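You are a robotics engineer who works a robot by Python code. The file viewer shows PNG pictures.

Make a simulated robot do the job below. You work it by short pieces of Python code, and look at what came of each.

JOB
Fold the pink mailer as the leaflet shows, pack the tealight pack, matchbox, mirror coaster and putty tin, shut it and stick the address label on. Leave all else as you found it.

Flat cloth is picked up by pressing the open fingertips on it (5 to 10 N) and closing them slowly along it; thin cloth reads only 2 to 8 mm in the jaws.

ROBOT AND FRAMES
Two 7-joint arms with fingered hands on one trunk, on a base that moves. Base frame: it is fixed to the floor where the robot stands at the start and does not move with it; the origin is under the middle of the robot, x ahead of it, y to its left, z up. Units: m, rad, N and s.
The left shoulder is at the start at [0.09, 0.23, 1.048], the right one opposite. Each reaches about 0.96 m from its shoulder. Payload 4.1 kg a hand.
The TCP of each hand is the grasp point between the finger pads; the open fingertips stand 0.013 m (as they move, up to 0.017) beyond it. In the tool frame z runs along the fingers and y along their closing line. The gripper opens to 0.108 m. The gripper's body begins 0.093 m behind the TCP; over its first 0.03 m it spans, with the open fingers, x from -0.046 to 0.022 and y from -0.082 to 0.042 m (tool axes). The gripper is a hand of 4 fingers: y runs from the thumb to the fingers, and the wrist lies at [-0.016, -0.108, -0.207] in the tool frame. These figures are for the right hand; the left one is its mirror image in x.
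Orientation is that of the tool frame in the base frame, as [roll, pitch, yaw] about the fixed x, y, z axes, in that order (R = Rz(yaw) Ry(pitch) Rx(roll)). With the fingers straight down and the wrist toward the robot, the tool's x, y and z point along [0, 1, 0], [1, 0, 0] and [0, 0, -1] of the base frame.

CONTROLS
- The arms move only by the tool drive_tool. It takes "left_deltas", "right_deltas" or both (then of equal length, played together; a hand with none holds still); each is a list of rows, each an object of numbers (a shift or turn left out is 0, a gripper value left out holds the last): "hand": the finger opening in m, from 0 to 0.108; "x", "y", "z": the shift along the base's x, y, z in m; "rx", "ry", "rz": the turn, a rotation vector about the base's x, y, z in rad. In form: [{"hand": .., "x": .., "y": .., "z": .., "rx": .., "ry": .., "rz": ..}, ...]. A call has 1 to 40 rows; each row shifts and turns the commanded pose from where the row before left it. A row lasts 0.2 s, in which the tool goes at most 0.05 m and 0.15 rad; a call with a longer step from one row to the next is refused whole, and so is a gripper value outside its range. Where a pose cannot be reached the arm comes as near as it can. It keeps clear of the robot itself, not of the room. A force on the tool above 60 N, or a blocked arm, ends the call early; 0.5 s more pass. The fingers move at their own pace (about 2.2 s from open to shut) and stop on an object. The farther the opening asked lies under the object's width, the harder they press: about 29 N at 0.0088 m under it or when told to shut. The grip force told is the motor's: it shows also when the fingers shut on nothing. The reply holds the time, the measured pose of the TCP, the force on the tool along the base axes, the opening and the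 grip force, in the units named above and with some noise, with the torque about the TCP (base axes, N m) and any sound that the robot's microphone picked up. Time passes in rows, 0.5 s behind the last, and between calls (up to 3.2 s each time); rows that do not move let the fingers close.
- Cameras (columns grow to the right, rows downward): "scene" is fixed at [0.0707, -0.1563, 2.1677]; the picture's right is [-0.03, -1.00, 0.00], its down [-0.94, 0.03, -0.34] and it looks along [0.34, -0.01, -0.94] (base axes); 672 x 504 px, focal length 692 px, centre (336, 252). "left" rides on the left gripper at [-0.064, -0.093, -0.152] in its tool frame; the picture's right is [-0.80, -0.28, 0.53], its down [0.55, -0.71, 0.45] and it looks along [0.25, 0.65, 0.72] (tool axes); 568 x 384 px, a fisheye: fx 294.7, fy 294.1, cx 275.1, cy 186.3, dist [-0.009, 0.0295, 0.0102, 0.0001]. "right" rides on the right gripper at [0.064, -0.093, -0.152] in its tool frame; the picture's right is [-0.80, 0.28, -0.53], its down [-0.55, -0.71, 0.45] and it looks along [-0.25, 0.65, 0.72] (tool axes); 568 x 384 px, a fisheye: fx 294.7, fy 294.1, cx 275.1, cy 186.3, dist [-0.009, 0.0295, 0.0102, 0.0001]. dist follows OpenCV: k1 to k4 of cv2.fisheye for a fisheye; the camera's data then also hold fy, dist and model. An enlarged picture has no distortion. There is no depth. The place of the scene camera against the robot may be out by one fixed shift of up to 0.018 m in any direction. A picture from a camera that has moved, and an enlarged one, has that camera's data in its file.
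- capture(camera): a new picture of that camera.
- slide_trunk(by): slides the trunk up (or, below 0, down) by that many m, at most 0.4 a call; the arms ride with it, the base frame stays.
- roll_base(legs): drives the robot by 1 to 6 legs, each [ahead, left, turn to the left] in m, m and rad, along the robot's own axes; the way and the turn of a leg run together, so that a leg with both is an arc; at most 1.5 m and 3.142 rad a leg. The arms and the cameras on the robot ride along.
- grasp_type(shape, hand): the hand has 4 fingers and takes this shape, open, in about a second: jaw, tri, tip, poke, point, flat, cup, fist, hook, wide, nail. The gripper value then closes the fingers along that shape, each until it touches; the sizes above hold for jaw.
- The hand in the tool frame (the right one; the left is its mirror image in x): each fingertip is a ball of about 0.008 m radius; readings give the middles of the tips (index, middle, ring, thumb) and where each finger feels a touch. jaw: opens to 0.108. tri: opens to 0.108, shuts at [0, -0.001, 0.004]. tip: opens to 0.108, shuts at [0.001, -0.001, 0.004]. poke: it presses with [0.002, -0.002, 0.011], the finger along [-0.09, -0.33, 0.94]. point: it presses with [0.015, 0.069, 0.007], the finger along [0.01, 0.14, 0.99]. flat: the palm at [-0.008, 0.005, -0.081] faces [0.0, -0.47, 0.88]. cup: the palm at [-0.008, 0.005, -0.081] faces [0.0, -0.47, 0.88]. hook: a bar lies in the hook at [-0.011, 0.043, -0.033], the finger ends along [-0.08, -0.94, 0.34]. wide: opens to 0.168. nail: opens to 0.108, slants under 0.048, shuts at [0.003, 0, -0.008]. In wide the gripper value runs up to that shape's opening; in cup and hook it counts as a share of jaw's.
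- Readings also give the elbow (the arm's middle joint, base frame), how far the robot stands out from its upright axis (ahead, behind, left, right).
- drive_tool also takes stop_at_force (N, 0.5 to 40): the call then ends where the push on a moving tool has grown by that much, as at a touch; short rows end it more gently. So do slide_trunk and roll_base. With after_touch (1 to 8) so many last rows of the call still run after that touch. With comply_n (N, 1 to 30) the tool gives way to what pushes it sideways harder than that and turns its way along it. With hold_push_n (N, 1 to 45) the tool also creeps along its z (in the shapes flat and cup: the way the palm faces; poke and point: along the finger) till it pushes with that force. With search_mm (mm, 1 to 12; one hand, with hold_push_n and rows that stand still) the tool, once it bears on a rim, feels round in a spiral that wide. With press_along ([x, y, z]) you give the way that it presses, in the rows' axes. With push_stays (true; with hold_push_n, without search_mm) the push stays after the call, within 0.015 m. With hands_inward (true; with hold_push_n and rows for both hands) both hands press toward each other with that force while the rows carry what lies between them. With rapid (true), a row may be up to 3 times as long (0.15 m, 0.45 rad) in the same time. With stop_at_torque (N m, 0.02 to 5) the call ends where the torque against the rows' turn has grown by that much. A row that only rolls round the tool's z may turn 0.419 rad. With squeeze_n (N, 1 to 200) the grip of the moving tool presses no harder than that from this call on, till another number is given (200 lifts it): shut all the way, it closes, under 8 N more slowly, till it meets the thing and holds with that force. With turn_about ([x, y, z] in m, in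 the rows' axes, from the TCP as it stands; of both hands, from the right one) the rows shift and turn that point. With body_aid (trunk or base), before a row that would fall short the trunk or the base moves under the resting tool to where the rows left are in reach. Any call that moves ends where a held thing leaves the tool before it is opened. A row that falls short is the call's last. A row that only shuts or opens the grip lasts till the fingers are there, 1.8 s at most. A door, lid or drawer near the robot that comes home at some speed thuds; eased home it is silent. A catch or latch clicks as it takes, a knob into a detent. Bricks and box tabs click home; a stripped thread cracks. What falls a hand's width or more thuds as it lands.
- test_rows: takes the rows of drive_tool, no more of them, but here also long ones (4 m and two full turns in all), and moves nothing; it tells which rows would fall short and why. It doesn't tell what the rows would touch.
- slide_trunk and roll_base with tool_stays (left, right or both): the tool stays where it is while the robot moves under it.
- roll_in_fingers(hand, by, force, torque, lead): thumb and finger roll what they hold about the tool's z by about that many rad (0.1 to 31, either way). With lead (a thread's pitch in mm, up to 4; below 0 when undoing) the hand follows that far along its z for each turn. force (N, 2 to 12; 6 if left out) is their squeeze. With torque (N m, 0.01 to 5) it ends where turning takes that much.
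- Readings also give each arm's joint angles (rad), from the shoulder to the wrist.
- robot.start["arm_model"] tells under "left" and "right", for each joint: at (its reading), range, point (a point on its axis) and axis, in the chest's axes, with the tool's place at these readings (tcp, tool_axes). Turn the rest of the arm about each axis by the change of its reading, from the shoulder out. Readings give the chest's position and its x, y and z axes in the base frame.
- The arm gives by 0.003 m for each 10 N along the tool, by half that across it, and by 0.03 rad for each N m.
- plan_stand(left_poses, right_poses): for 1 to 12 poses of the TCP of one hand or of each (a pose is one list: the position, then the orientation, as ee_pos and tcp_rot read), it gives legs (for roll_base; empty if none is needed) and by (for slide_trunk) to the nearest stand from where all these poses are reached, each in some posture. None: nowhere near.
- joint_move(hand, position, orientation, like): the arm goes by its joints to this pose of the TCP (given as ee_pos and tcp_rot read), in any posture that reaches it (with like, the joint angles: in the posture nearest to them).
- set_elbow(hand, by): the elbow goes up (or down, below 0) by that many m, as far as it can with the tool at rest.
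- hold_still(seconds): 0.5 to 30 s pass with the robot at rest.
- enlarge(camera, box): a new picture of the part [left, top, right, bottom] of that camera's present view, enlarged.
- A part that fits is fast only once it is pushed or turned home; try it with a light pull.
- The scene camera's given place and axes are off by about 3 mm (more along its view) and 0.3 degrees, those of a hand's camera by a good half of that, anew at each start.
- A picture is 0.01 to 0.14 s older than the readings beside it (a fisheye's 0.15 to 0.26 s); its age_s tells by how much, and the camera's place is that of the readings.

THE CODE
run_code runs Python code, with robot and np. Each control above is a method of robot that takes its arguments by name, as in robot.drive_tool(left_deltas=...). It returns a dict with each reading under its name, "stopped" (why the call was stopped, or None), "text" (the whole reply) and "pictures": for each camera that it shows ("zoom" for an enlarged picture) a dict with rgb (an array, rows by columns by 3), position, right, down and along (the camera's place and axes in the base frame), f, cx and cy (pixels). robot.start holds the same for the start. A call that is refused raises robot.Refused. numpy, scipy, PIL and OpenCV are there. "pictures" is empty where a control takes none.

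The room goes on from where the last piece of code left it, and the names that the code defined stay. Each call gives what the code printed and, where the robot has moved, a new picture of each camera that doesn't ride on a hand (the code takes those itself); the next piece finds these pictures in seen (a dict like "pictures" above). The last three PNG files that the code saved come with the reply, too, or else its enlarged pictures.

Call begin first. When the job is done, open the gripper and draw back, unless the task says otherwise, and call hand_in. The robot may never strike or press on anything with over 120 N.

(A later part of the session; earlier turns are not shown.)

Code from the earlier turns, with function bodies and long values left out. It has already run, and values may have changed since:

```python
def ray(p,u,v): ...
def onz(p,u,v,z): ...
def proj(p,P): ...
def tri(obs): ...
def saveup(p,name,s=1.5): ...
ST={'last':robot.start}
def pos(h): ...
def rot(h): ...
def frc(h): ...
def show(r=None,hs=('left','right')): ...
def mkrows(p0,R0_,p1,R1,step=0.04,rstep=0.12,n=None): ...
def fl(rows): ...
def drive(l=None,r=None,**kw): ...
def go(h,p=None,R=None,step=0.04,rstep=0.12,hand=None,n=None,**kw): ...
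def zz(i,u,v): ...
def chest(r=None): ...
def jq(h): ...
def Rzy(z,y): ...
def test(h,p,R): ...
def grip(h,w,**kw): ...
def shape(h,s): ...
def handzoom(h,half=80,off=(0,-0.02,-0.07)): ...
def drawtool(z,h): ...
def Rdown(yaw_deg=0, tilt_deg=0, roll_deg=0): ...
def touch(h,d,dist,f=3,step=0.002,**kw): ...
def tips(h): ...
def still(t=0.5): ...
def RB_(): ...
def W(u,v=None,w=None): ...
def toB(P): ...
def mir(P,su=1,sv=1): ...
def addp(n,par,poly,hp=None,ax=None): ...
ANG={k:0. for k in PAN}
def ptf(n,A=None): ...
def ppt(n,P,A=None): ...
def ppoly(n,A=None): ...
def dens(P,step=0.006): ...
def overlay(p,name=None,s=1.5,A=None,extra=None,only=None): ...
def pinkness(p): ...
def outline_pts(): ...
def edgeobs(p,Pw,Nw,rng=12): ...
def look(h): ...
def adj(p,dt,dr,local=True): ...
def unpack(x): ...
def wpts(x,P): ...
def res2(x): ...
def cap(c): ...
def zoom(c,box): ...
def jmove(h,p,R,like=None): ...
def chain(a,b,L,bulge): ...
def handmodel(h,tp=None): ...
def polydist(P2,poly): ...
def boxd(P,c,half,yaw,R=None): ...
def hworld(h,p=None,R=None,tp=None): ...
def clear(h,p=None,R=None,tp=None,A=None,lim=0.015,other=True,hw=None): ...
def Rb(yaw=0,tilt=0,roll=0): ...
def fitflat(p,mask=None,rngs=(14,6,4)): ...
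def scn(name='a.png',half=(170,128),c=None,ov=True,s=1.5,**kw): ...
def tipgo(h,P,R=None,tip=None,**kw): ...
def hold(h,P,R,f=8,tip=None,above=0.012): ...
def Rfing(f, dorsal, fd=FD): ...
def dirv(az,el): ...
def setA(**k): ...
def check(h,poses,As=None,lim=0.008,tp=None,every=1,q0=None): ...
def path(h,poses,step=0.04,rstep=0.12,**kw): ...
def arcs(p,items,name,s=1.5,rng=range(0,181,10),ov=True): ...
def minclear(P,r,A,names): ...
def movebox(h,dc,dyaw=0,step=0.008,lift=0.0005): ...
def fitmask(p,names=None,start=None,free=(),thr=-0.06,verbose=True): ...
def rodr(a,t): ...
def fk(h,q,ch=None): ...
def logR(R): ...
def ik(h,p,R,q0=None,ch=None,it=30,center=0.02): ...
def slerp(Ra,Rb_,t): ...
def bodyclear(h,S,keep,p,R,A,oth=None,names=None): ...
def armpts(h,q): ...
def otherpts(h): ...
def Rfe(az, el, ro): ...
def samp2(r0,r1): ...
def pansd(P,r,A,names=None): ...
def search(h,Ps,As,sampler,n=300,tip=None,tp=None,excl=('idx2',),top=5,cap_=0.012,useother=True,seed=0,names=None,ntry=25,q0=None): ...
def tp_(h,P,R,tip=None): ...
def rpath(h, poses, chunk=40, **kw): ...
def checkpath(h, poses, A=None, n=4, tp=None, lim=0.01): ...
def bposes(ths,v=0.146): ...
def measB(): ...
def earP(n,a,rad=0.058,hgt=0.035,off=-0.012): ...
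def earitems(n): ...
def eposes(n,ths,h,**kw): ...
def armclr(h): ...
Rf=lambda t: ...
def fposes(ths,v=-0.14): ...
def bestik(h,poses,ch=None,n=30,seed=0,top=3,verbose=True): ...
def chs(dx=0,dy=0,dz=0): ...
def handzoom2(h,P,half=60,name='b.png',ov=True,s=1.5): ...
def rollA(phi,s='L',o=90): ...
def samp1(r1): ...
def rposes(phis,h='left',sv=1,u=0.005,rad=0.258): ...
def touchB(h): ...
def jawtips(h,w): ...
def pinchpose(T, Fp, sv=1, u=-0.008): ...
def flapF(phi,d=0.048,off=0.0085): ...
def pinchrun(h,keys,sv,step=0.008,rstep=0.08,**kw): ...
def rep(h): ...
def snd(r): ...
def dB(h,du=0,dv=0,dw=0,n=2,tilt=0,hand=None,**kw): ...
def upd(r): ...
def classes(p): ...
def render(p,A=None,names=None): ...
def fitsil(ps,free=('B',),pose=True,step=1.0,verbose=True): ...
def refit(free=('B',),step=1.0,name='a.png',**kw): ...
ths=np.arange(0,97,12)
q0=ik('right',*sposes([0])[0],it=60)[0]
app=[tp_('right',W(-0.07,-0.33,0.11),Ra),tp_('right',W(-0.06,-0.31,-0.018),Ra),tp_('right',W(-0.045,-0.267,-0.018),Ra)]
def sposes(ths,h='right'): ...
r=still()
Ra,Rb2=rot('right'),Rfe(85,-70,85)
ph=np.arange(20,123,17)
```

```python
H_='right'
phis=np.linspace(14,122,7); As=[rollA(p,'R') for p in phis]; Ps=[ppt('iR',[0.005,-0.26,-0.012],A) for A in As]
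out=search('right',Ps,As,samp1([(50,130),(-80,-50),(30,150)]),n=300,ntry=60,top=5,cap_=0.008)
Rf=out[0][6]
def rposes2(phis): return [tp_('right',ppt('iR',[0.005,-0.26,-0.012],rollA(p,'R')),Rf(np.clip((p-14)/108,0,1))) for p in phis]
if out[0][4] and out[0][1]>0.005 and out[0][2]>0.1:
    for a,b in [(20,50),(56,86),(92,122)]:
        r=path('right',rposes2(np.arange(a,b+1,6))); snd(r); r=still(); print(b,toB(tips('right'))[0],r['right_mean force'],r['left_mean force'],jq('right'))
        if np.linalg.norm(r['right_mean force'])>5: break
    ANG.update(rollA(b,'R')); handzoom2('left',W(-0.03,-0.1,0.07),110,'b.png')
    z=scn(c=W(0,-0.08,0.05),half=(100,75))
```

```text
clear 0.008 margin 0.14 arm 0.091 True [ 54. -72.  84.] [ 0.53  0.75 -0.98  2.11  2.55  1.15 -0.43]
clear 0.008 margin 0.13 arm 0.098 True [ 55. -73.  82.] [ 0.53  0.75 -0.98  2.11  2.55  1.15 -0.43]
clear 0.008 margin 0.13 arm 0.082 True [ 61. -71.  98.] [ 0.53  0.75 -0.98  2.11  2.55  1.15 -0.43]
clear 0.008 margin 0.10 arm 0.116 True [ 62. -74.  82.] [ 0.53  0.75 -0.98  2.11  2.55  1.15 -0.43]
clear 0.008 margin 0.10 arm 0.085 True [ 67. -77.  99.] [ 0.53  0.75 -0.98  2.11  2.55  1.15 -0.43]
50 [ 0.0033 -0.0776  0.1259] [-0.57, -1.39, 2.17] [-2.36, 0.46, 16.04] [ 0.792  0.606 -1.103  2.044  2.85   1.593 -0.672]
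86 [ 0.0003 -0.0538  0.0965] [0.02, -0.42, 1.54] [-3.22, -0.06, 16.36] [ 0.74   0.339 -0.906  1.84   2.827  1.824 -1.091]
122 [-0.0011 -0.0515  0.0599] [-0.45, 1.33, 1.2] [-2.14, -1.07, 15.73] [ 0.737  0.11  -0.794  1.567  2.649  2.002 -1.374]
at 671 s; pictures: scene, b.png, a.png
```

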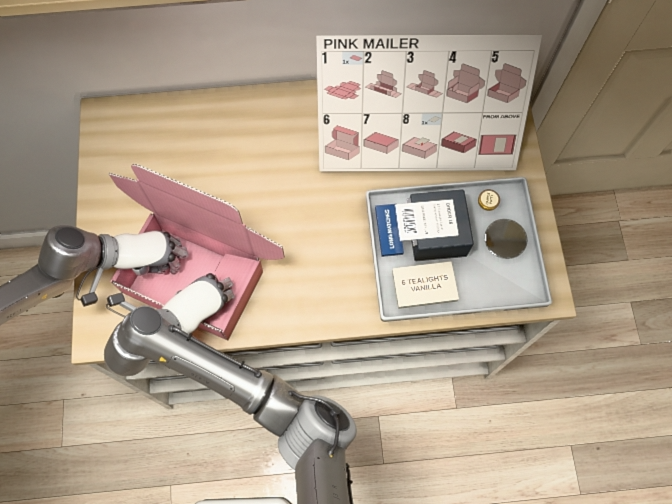

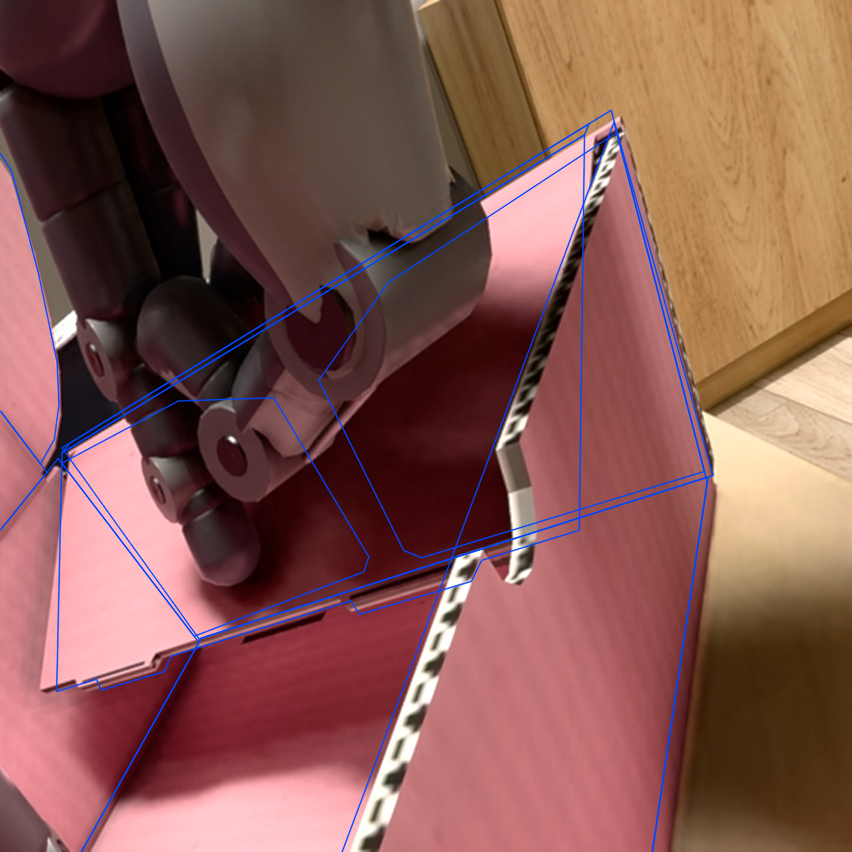

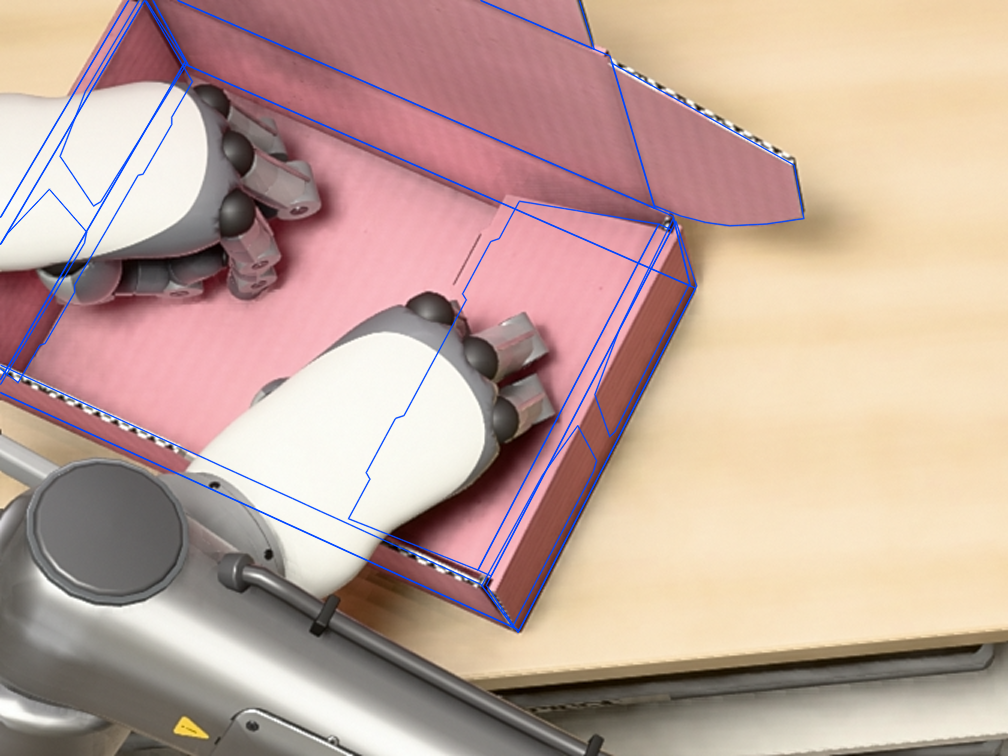

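```python
r=path('right',rposes2([114,106,98,90,80,70,60])); snd(r)
r=go('right',pos('right')+RB_()@np.array([0,-0.05,0.04]),step=0.015); snd(r)
ANG.update(oR=69,sR=68,iR=18)
r=go('right',W(-0.02,-0.27,0.19)); snd(r); still()
z=refit(free=('B','oR','sR'),step=0.5); ANG['B']-=0.7; overlay(cap('left'),'b.png')
KEYR=[((0.175,0.085),(0.110,0.178)),((0.155,0.036),(0.088,0.128)),((0.1275,0.034),flapF(86)),((0.1275,0.034),flapF(130)),((0.1265,0.016),flapF(156,0.066))]
b=bestik('right',[pinchpose(T,Fp,-1)[:2] for T,Fp in KEYR],n=25); print(jq('right'))
```

```text
> right hand out of reach, approached as far as the arm can: row 3 (row 3: joint 5 at its end (1 is at the shoulder); short by 0.014 m and 0.0 rad)
sil [0.4973 0.1243] -0.452 {'B': np.float64(88.8), 'oR': np.float64(66.6), 'sR': np.float64(70.3)}
  mg 0.70 arm 0.063 [ 0.33  0.7  -0.64  1.56 -0.53  0.58  1.27] [ 1.27  0.8  -1.87  1.44 -0.74  0.18  2.15]
  mg 0.67 arm 0.063 [ 0.71  1.04 -1.32  1.84  0.85  0.48  0.17] [ 1.05  0.83 -1.5   1.76  1.04 -0.45  0.22]
  mg 0.66 arm 0.063 [ 0.28  0.66 -0.33  1.85  1.99 -0.61 -1.15] [ 0.66  0.63 -0.87  1.75  1.02 -0.92 -0.16]
[ 0.096  0.335 -0.244  2.424  2.855  1.379 -1.625]
at 677 s; pictures: scene, a.png, b.png
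```

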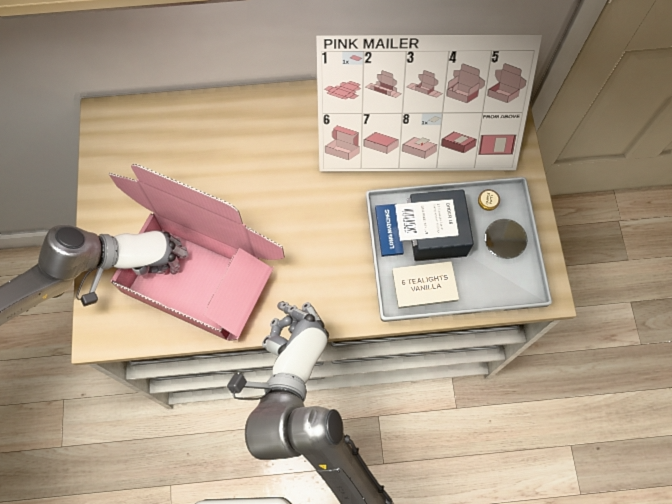

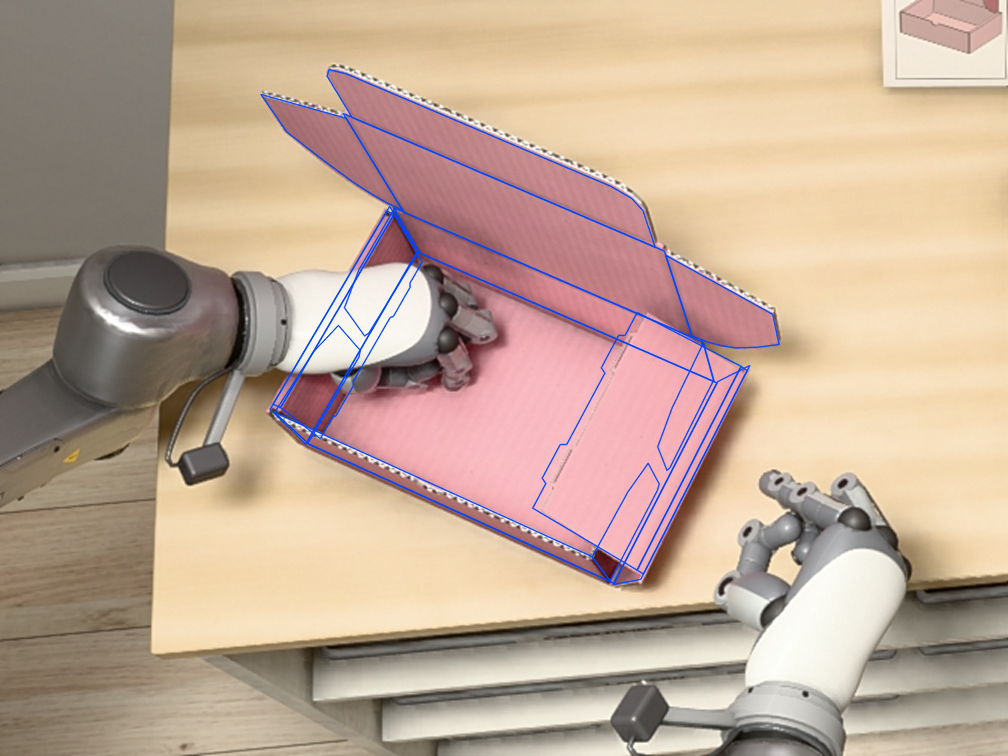

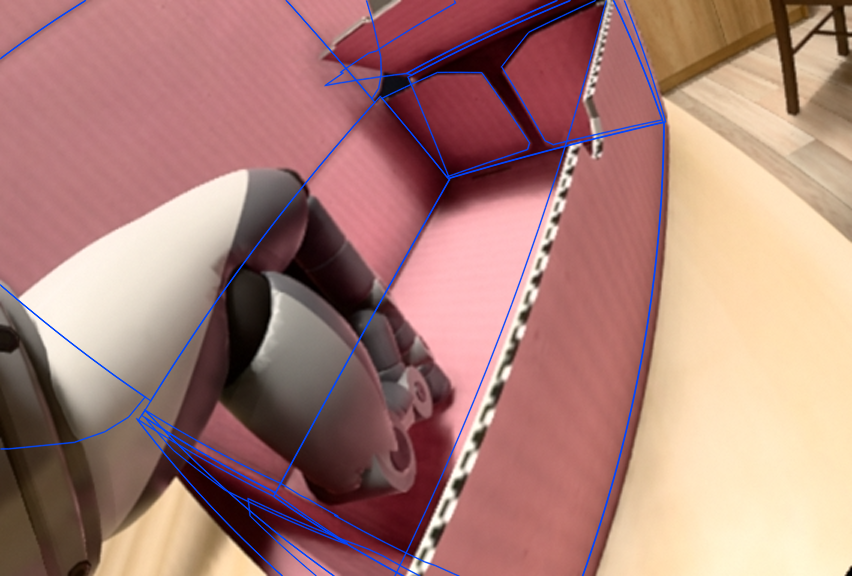

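```python
ANG.update(oR=66,sR=64,iR=16)
r=go('right',pos('right')+[0,-0.07,0.08]); snd(r)
p,R,w=pinchpose((0.27,0.17),(0.205,0.263),-1)
q=ik('right',p,R,b[1][3])[0]; print(q)
r=jmove('right',p,R,q); print(jq('right'),armclr('right'))
r=shape('right','jaw'); r=grip('right',0.104); ST['wright']=0.104
KEYR=[((0.185,0.08),(0.13,0.185)),((0.158,0.037),(0.102,0.141))]
ps=[pinchpose(T,Fp,-1)[:2] for T,Fp in KEYR]
ok=checkpath('right',ps)
if ok:
    r=path('right',ps,step=0.025); rep('right'); overlay(cap('right'),'b.png')
```

```text
> right hand out of reach, approached as far as the arm can: row 1 (row 1: joint 5 at its end (1 is at the shoulder); short by 0.035 m and 0.0 rad)
[ 0.7038  1.3629 -1.2913  2.0431  0.8047  0.5588  0.3173]
[ 0.682  1.361 -1.257  2.056  0.794  0.539  0.328] ('tray', 0.215)
path right {} margin 0.51 arm 0.056  
  w 0.1067 gf 0.0 F [0.15, 0.48, -0.02] idx [-0.0161 -0.1008  0.1408] th [ 0.0008 -0.1574  0.0368] touch []
at 685 s; pictures: scene, b.png
```

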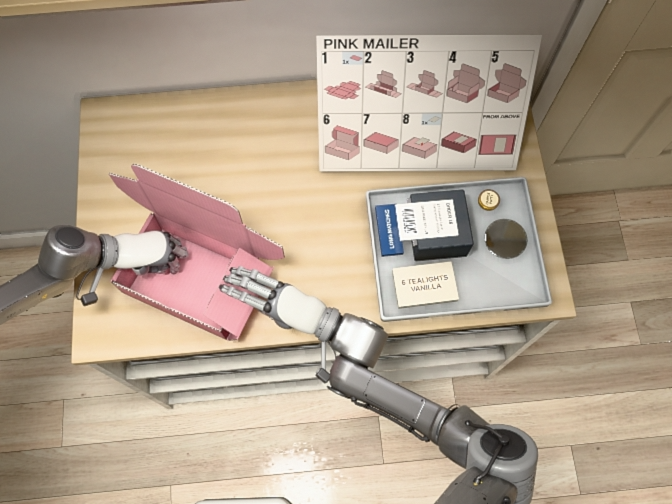

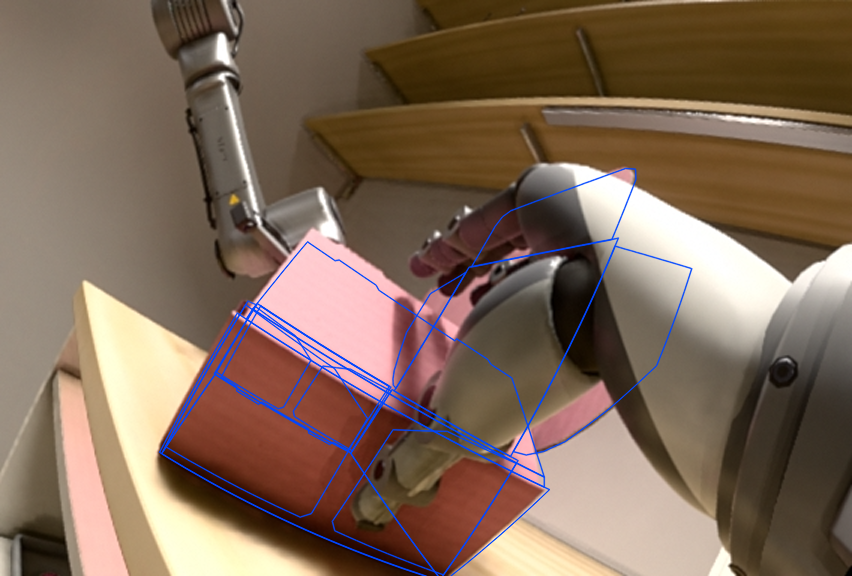

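```python
r=pinchrun('right',[((0.140,0.035),(0.092,0.130)),((0.1285,0.034),(0.075,0.112)),((0.1285,0.034),flapF(86))],-1); snd(r); rep('right')
r=pinchrun('right',[((0.1285,0.034),flapF(p)) for p in (100,115,130)],-1); snd(r); rep('right')
ANG.update(rollA(130,'R')); handzoom2('left',W(-0.0,-0.1,0.05),110,'a.png')
r=pinchrun('right',[((0.128,0.030),flapF(140,0.054)),((0.1275,0.022),flapF(149,0.061)),((0.127,0.016),flapF(155,0.068))],-1,step=0.005); snd(r); rep('right')
ANG.update(rollA(155,'R')); handzoom2('left',W(-0.0,-0.1,0.03),100,'b.png')
```

```text
> stopped in row 9 (right hand): the held thing left the tool; the commanded pose is now the measured one
  w 0.0881 gf 4.7 F [-0.36, -0.38, 0.62] idx [-0.0165 -0.0656  0.0943] th [-0.0032 -0.1319  0.0307] touch [array([-0.0168, -0.0639,  0.0882]), None, None, array([-0.0039, -0.1234,  0.0318])]
  > stopped in row 3 (right hand): the held thing left the tool; the commanded pose is now the measured one
  w 0.0831 gf 4.8 F [0.27, 0.3, 0.48] idx [-0.0173 -0.0628  0.086 ] th [-0.0033 -0.1306  0.0322] touch [array([-0.0176, -0.0621,  0.0811]), None, None, None]
  > stopped in row 3 (right hand): the held thing left the tool; the commanded pose is now the measured one
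  w 0.0699 gf 4.8 F [0.47, 0.56, 1.16] idx [-0.0177 -0.0629  0.0775] th [-0.005  -0.1318  0.0324] touch [array([-0.0181, -0.0649,  0.0713]), array([ 0.0032, -0.0611,  0.0703]), None, array([-0.0052, -0.1243,  0.0328])]
at 692 s; pictures: scene, a.png, b.png
```

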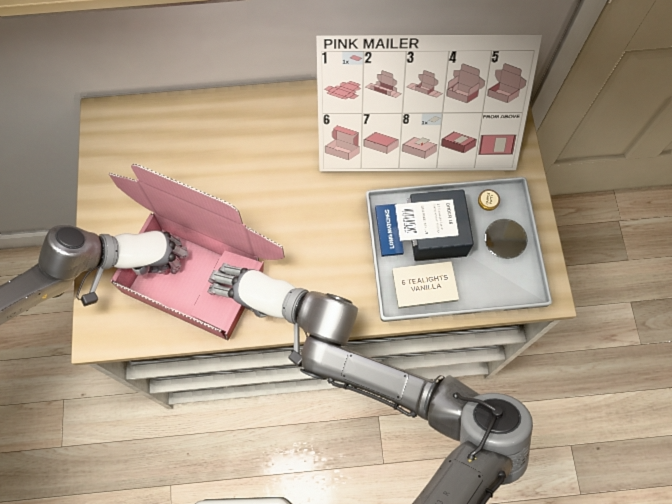

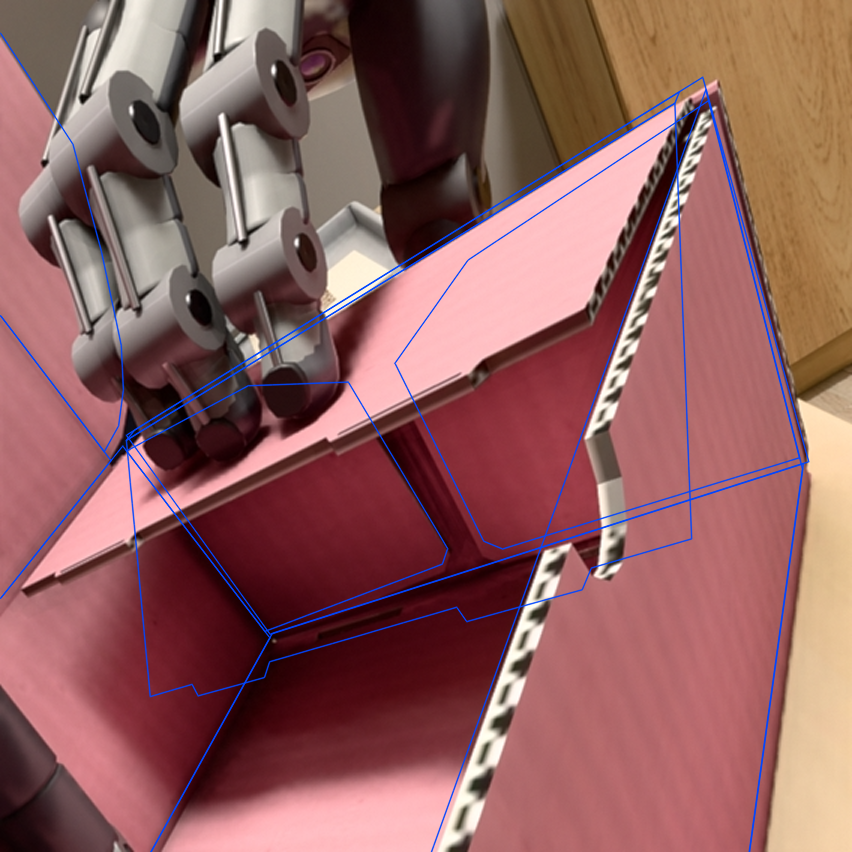

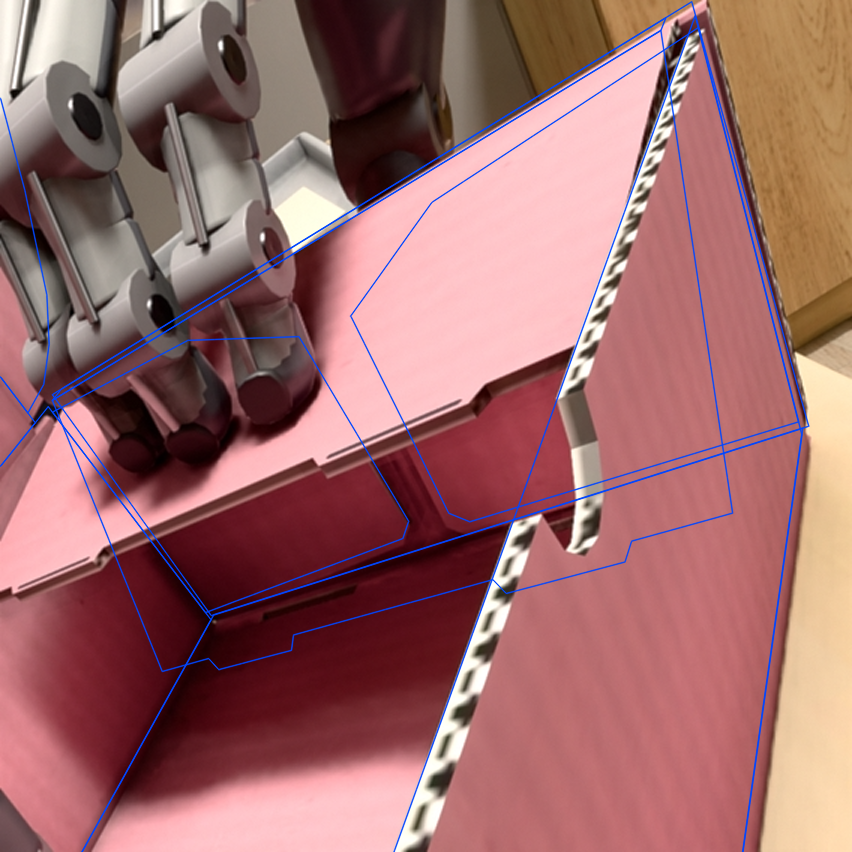

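```python
def pinchkeys(h,keys,sv,step=0.006):
    for T,Fp in keys:
        for k in range(6):
            p,R,w=pinchpose(T,Fp,sv); rows=mkrows(pos(h),rot(h),p,R,step,0.07); w0=ST['last'][h+'_grip_width']
            n=max(len(rows),int(np.ceil(abs(w-w0)/0.007))); rows=mkrows(pos(h),rot(h),p,R,n=n); wl=w0
            for i,x in enumerate(rows):
                wi=w0+(w-w0)*(i+1)/n
                if abs(wi-wl)>=0.0035: x['hand']=wi; wl=wi
            r=drive(**{h[0]:rows})
            if not r['stopped']: break
            if 'held thing' not in r['stopped']: print(r['stopped']); return r
        t=toB(tips(h)); print(k,np.round(Fp,3),'idx',t[0][1:],'th',t[3][1:],'w',r[h+'_grip_width'],'gf',r[h+'_finger_force'],'F',r[h+'_contact_force'])
        if np.linalg.norm(r[h+'_contact_force'])>9: return r
    return r
r=pinchkeys('right',[((0.1285,0.034),flapF(p,0.05)) for p in (112,124,135)],-1); rep('right')
ANG.update(rollA(135,'R')); handzoom2('left',W(-0.0,-0.1,0.05),110,'a.png')
```

```text
0 [0.063 0.067] idx [-0.0631  0.0656] th [-0.1311  0.0325] w 0.0591 gf 0.0 F [-0.9, -0.3, 5.4]
0 [0.066 0.057] idx [-0.068   0.0542] th [-0.1275  0.0337] w 0.0503 gf 4.9 F [-0.2, 0.1, 1.1]
0 [0.071 0.048] idx [-0.0732  0.0471] th [-0.1284  0.034 ] w 0.0431 gf 3.7 F [1.5, 1.6, 1.6]
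  w 0.0417 gf 1.2 F [1.4, 1.72, 0.64] idx [-0.0164 -0.0731  0.047 ] th [-0.0047 -0.1291  0.0331] touch [array([-0.0172, -0.0778,  0.0427]), array([ 0.0022, -0.0775,  0.0411]), None, None]
at 696 s; pictures: scene, a.png
```

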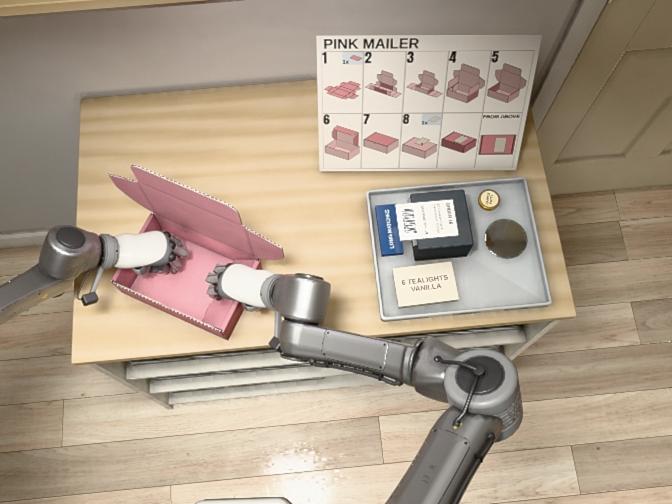

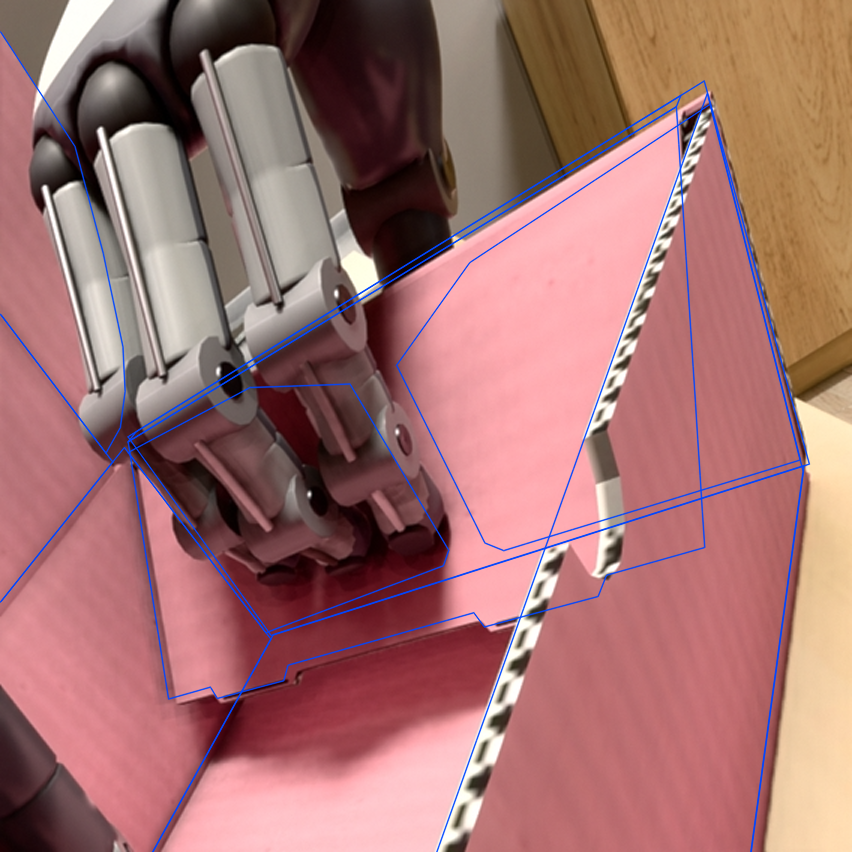

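```python
r=pinchkeys('right',[((0.1285,0.028),flapF(144,0.057)),((0.1285,0.021),flapF(151,0.063)),((0.128,0.016),flapF(156,0.068))],-1,step=0.004); rep('right')
ANG.update(rollA(156,'R')); handzoom2('left',W(-0.0,-0.1,0.03),100,'a.png')
for k in range(3):
    r=drive(r=[{'hand':0.0}]+[{'z':0}]*8,comply_n=2); snd(r)
    if not r['stopped']: break
rep('right'); ANG.update(oR=90,sR=92,iR=86); handzoom2('left',W(-0.0,-0.1,0.03),100,'b.png',ov=False)
```

```text
1 [0.072 0.037] idx [-0.0706  0.0358] th [-0.1292  0.0279] w 0.0422 gf 0.1 F [0.9, 0.2, 1.4]
0 [0.074 0.027] idx [-0.0739  0.0279] th [-0.1321  0.0222] w 0.043 gf 0.1 F [1.4, 0.2, 2.2]
0 [0.077 0.019] idx [-0.0824  0.0169] th [-0.1257  0.0153] w 0.0372 gf 8.5 F [-1.7, -5.2, 0.4]
  w 0.036 gf 2.3 F [-0.62, -2.68, 1.11] idx [-0.0154 -0.0756  0.0195] th [-0.0042 -0.1275  0.0179] touch [None, array([ 0.0035, -0.0821,  0.0162]), array([ 0.0198, -0.0852,  0.0206]), array([-0.005 , -0.1184,  0.0182])]
  w 0.0173 gf 28.7 F [-3.13, -6.78, -0.33] idx [-0.015  -0.0992  0.0182] th [-0.0071 -0.1232  0.0176] touch [array([-0.014 , -0.1045,  0.0184]), array([ 0.004 , -0.1039,  0.0183]), array([ 0.021 , -0.1043,  0.0212]), array([-0.0069, -0.1181,  0.0184])]
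at 704 s; pictures: scene, a.png, b.png
```

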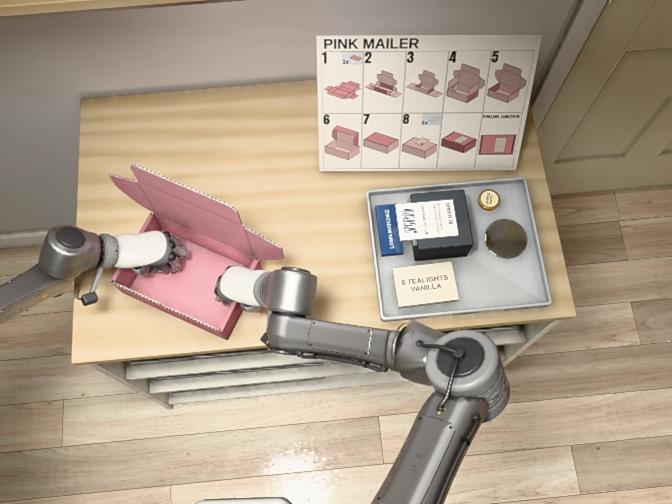

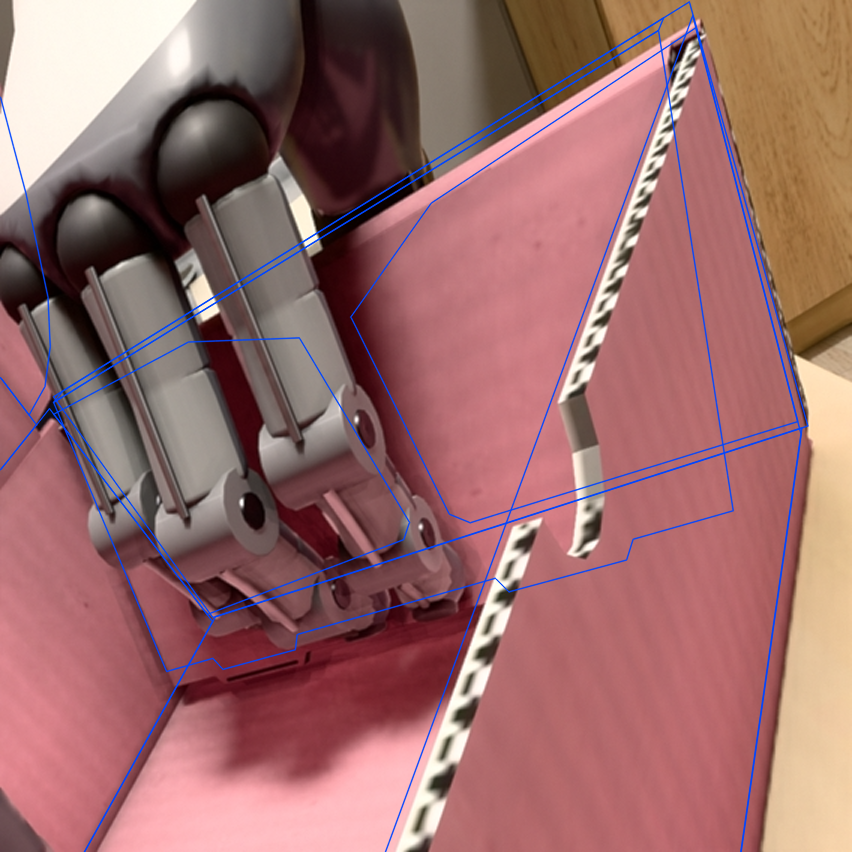

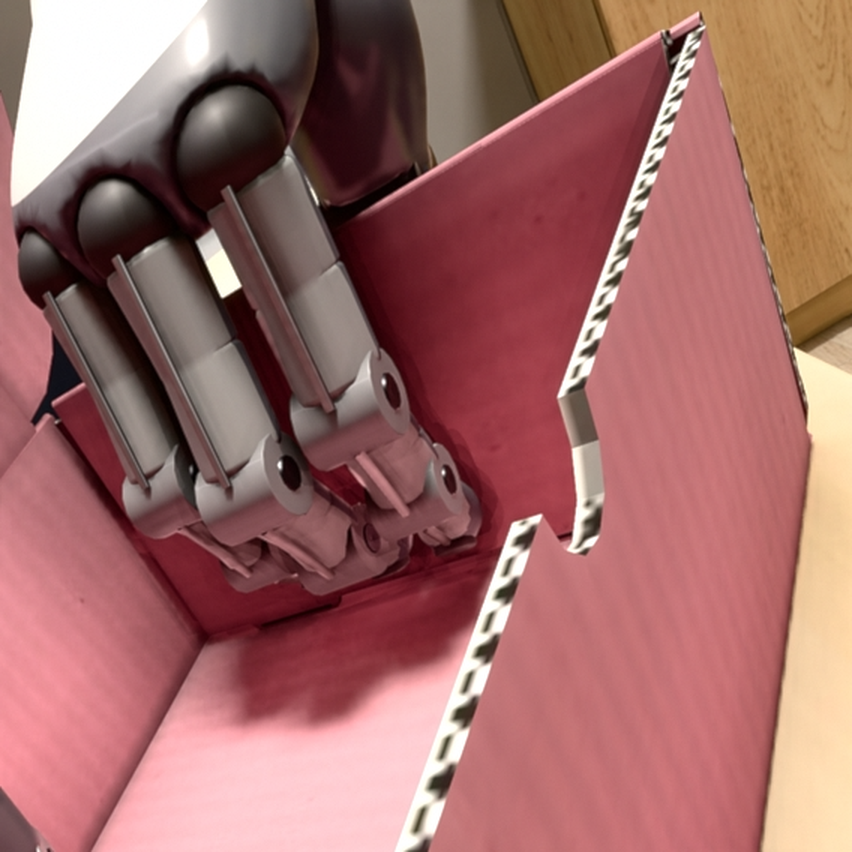

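```python
for k in range(3):
    dB('right',0,-0.002,0,n=2); rep('right')
    t=touchB('right')
    if t and t[0] is not None and t[3] is not None and abs(t[0][1]-t[3][1])<0.0102: break
handzoom2('left',W(-0.0,-0.1,0.03),100,'b.png',ov=False)
```

```text
w 0.0112 gf 29.2 F [-1.89, -4.85, 0.23] idx [-0.0138 -0.1022  0.017 ] th [-0.0061 -0.122   0.0167] touch [array([-0.0147, -0.1073,  0.0161]), array([ 0.0047, -0.1081,  0.016 ]), array([ 0.0211, -0.1079,  0.0203]), array([-0.0062, -0.1161,  0.0166])]
at 705 s; pictures: scene, b.png
```

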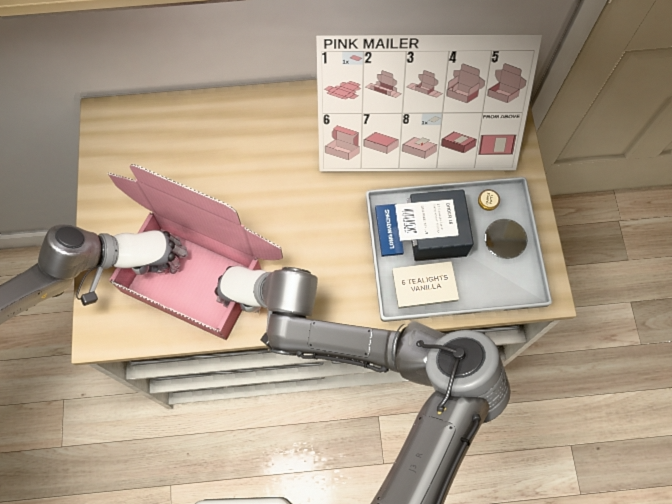

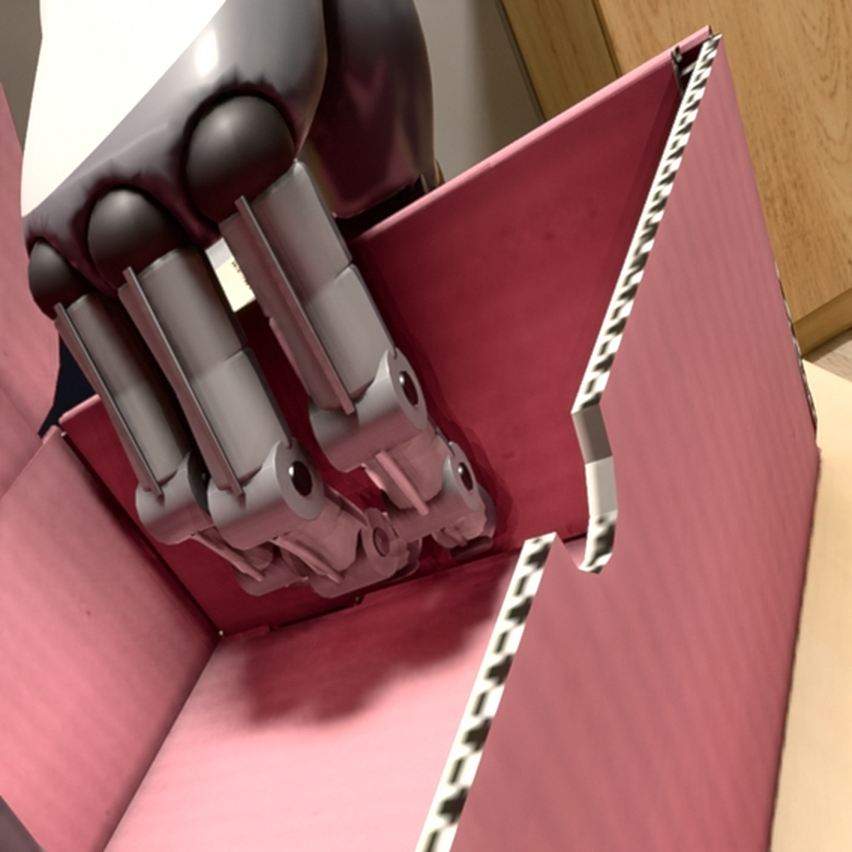

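```python
r=still(1.0); r=grip('right',0.04); snd(r); rep('right')
r=go('right',pos('right')+[0,0,0.12],step=0.02); r=go('right',W(-0.03,-0.28,0.17)); still(1)
handzoom2('left',W(-0.0,-0.11,0.02),100,'b.png',ov=False)
r=go('left',pos('left')+[0,0,0.12],step=0.02); r=go('left',W(-0.10,0.25,0.17)); still()
z=refit(step=0.5,name=None); saveup(scn(name=None,c=W(0,0,0.03),half=(95,71)),'a.png')
```

```text
>> ['heard: click, click'] t 708.5
  > heard: click, click
  w 0.0403 gf 0.1 F [0.33, -0.19, 0.08] idx [-0.0152 -0.0843  0.0143] th [-0.004  -0.1402  0.0145] touch []
sil [0.4985 0.127 ] -0.4576 {'B': np.float64(89.3)}
at 719 s; pictures: scene, b.png, a.png
```

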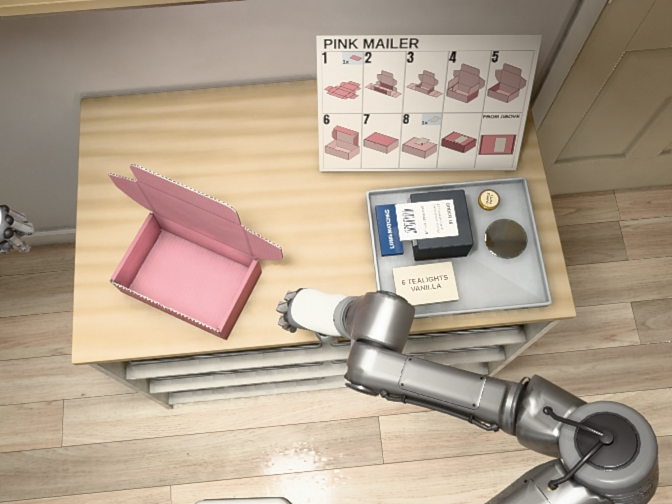

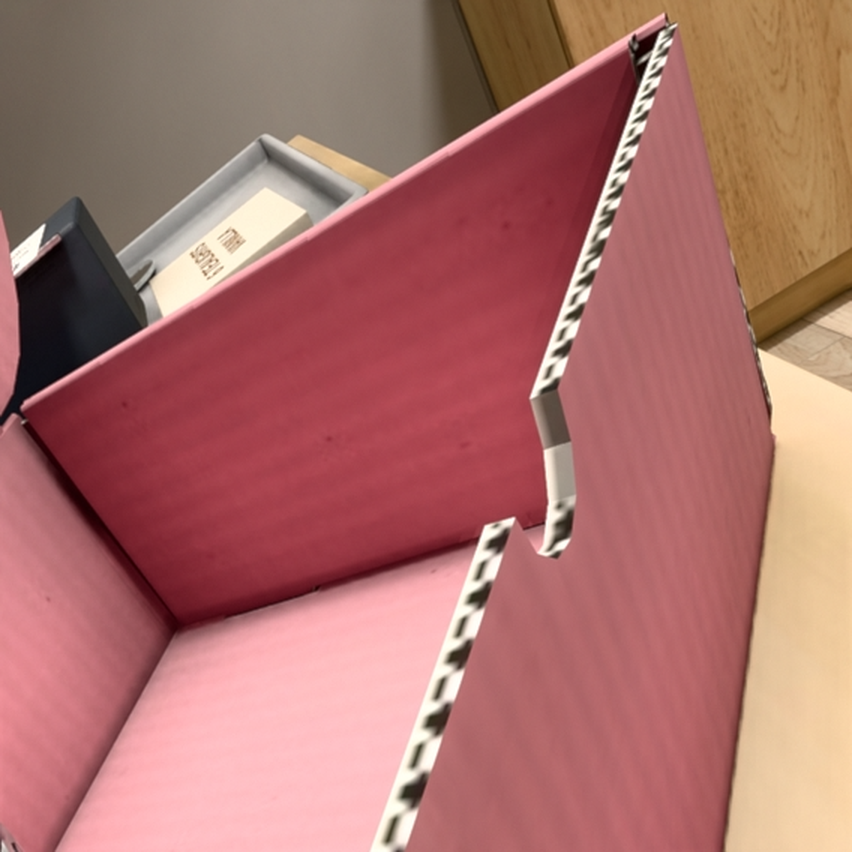

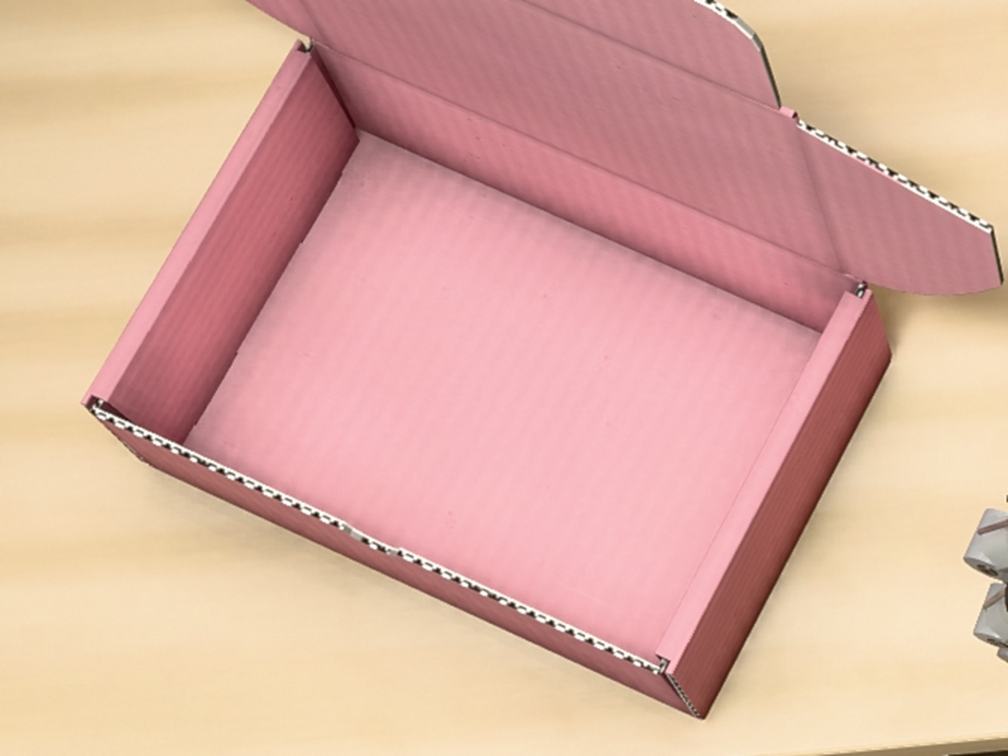

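```python
ANG['B']=88.5
ZS=zoom('scene',[365,170,560,320]); saveup(ZS,'a.png',1.5)
ps=[(np.array([0.42,-0.33,1.03]),Rdown(20,5)),(np.array([0.50,-0.52,1.0]),Rdown(15,0))]
if checkpath('right',ps):
    r=path('right',ps); still(0.6); ZR1=handzoom2('right',np.array([0.53,-0.40,0.85]),150,'b.png',ov=False); print(ZR1['position'],jq('right'))
```

```text
path right {} margin 0.24 arm 0.266  
[ 0.3937 -0.4845  1.1491] [ 1.183  1.456 -1.48   1.267  2.056 -0.632 -0.393]
at 722 s; pictures: scene, a.png, b.png
```

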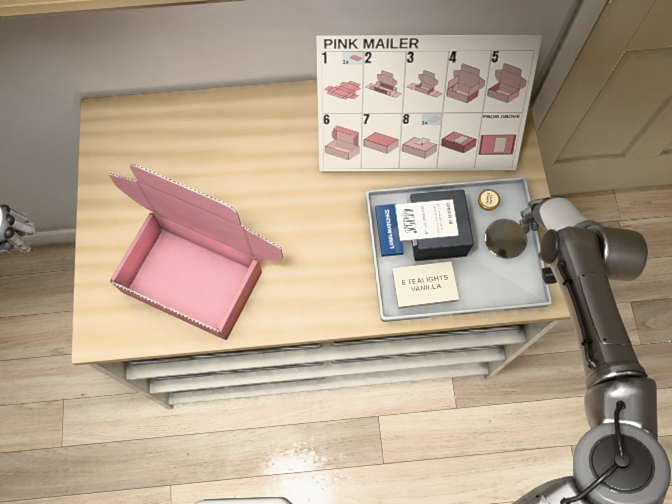

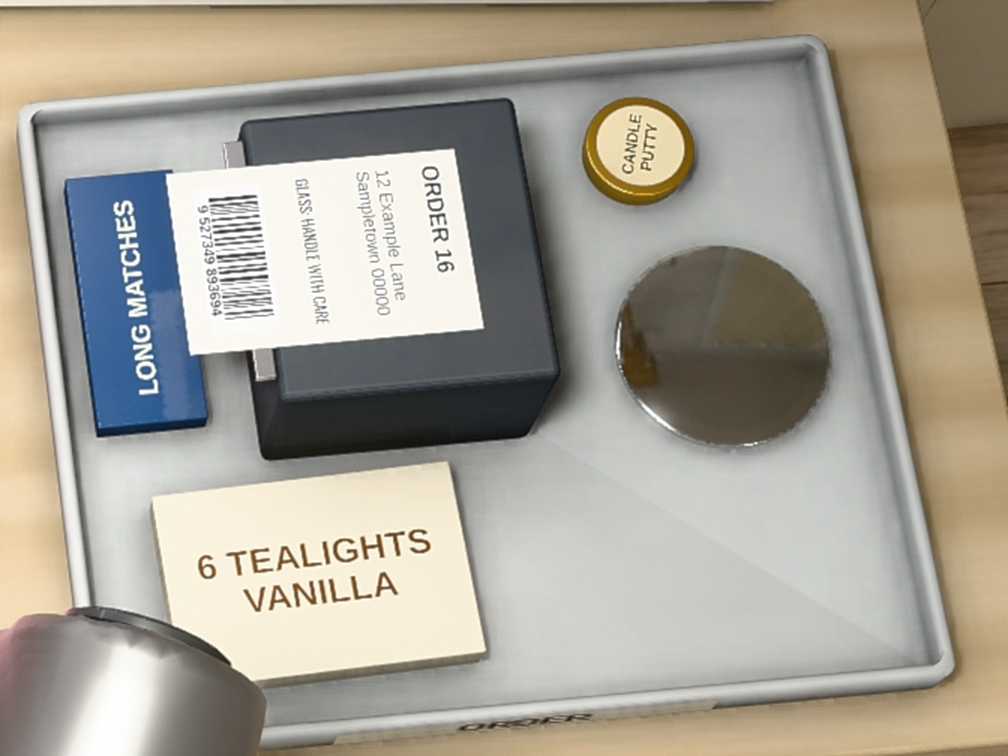

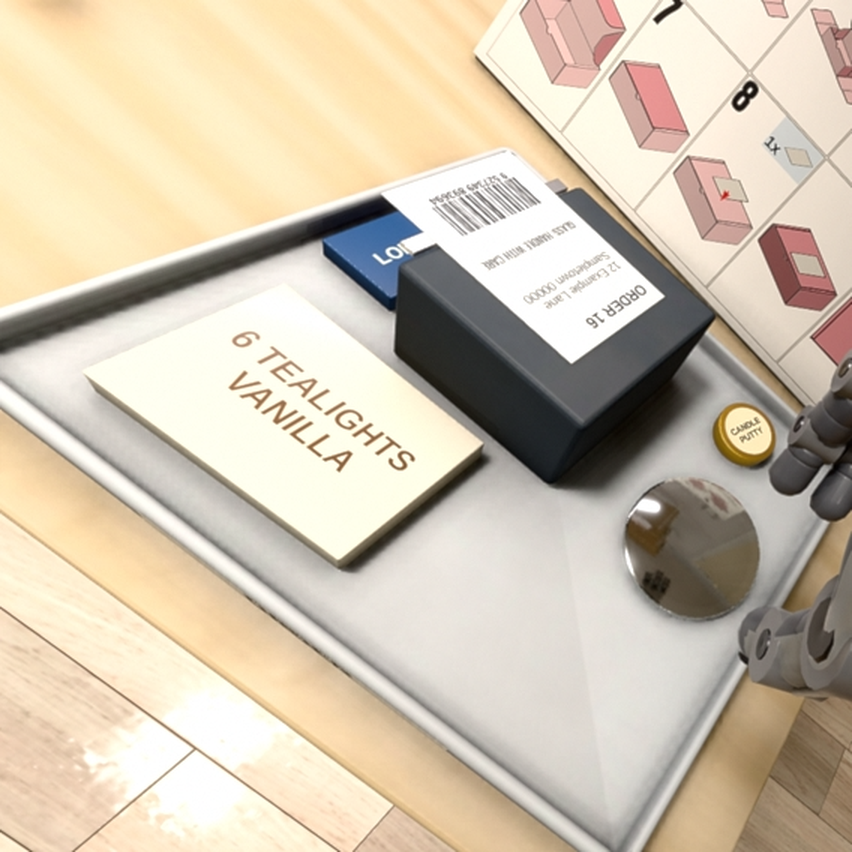

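```python
ps=[(np.array([0.38,-0.47,1.0]),Rdown(5,25)),(np.array([0.38,-0.45,0.91]),Rdown(0,35))]
if checkpath('right',ps):
    r=path('right',ps); still(0.6); ZR2=handzoom2('right',np.array([0.55,-0.36,0.85]),110,'b.png',ov=False); print(ZR2['position'],jq('right'),armclr('right'))
ZS=zoom('scene',[365,170,560,320]); saveup(ZS,'a.png',1.5)
```

```text
path right {} margin 0.63 arm 0.250  
[ 0.218  -0.3854  0.9786] [-0.272  0.953 -0.082  1.792  0.019 -0.187  0.925] ('table', 0.253)
at 726 s; pictures: scene, b.png, a.png
```

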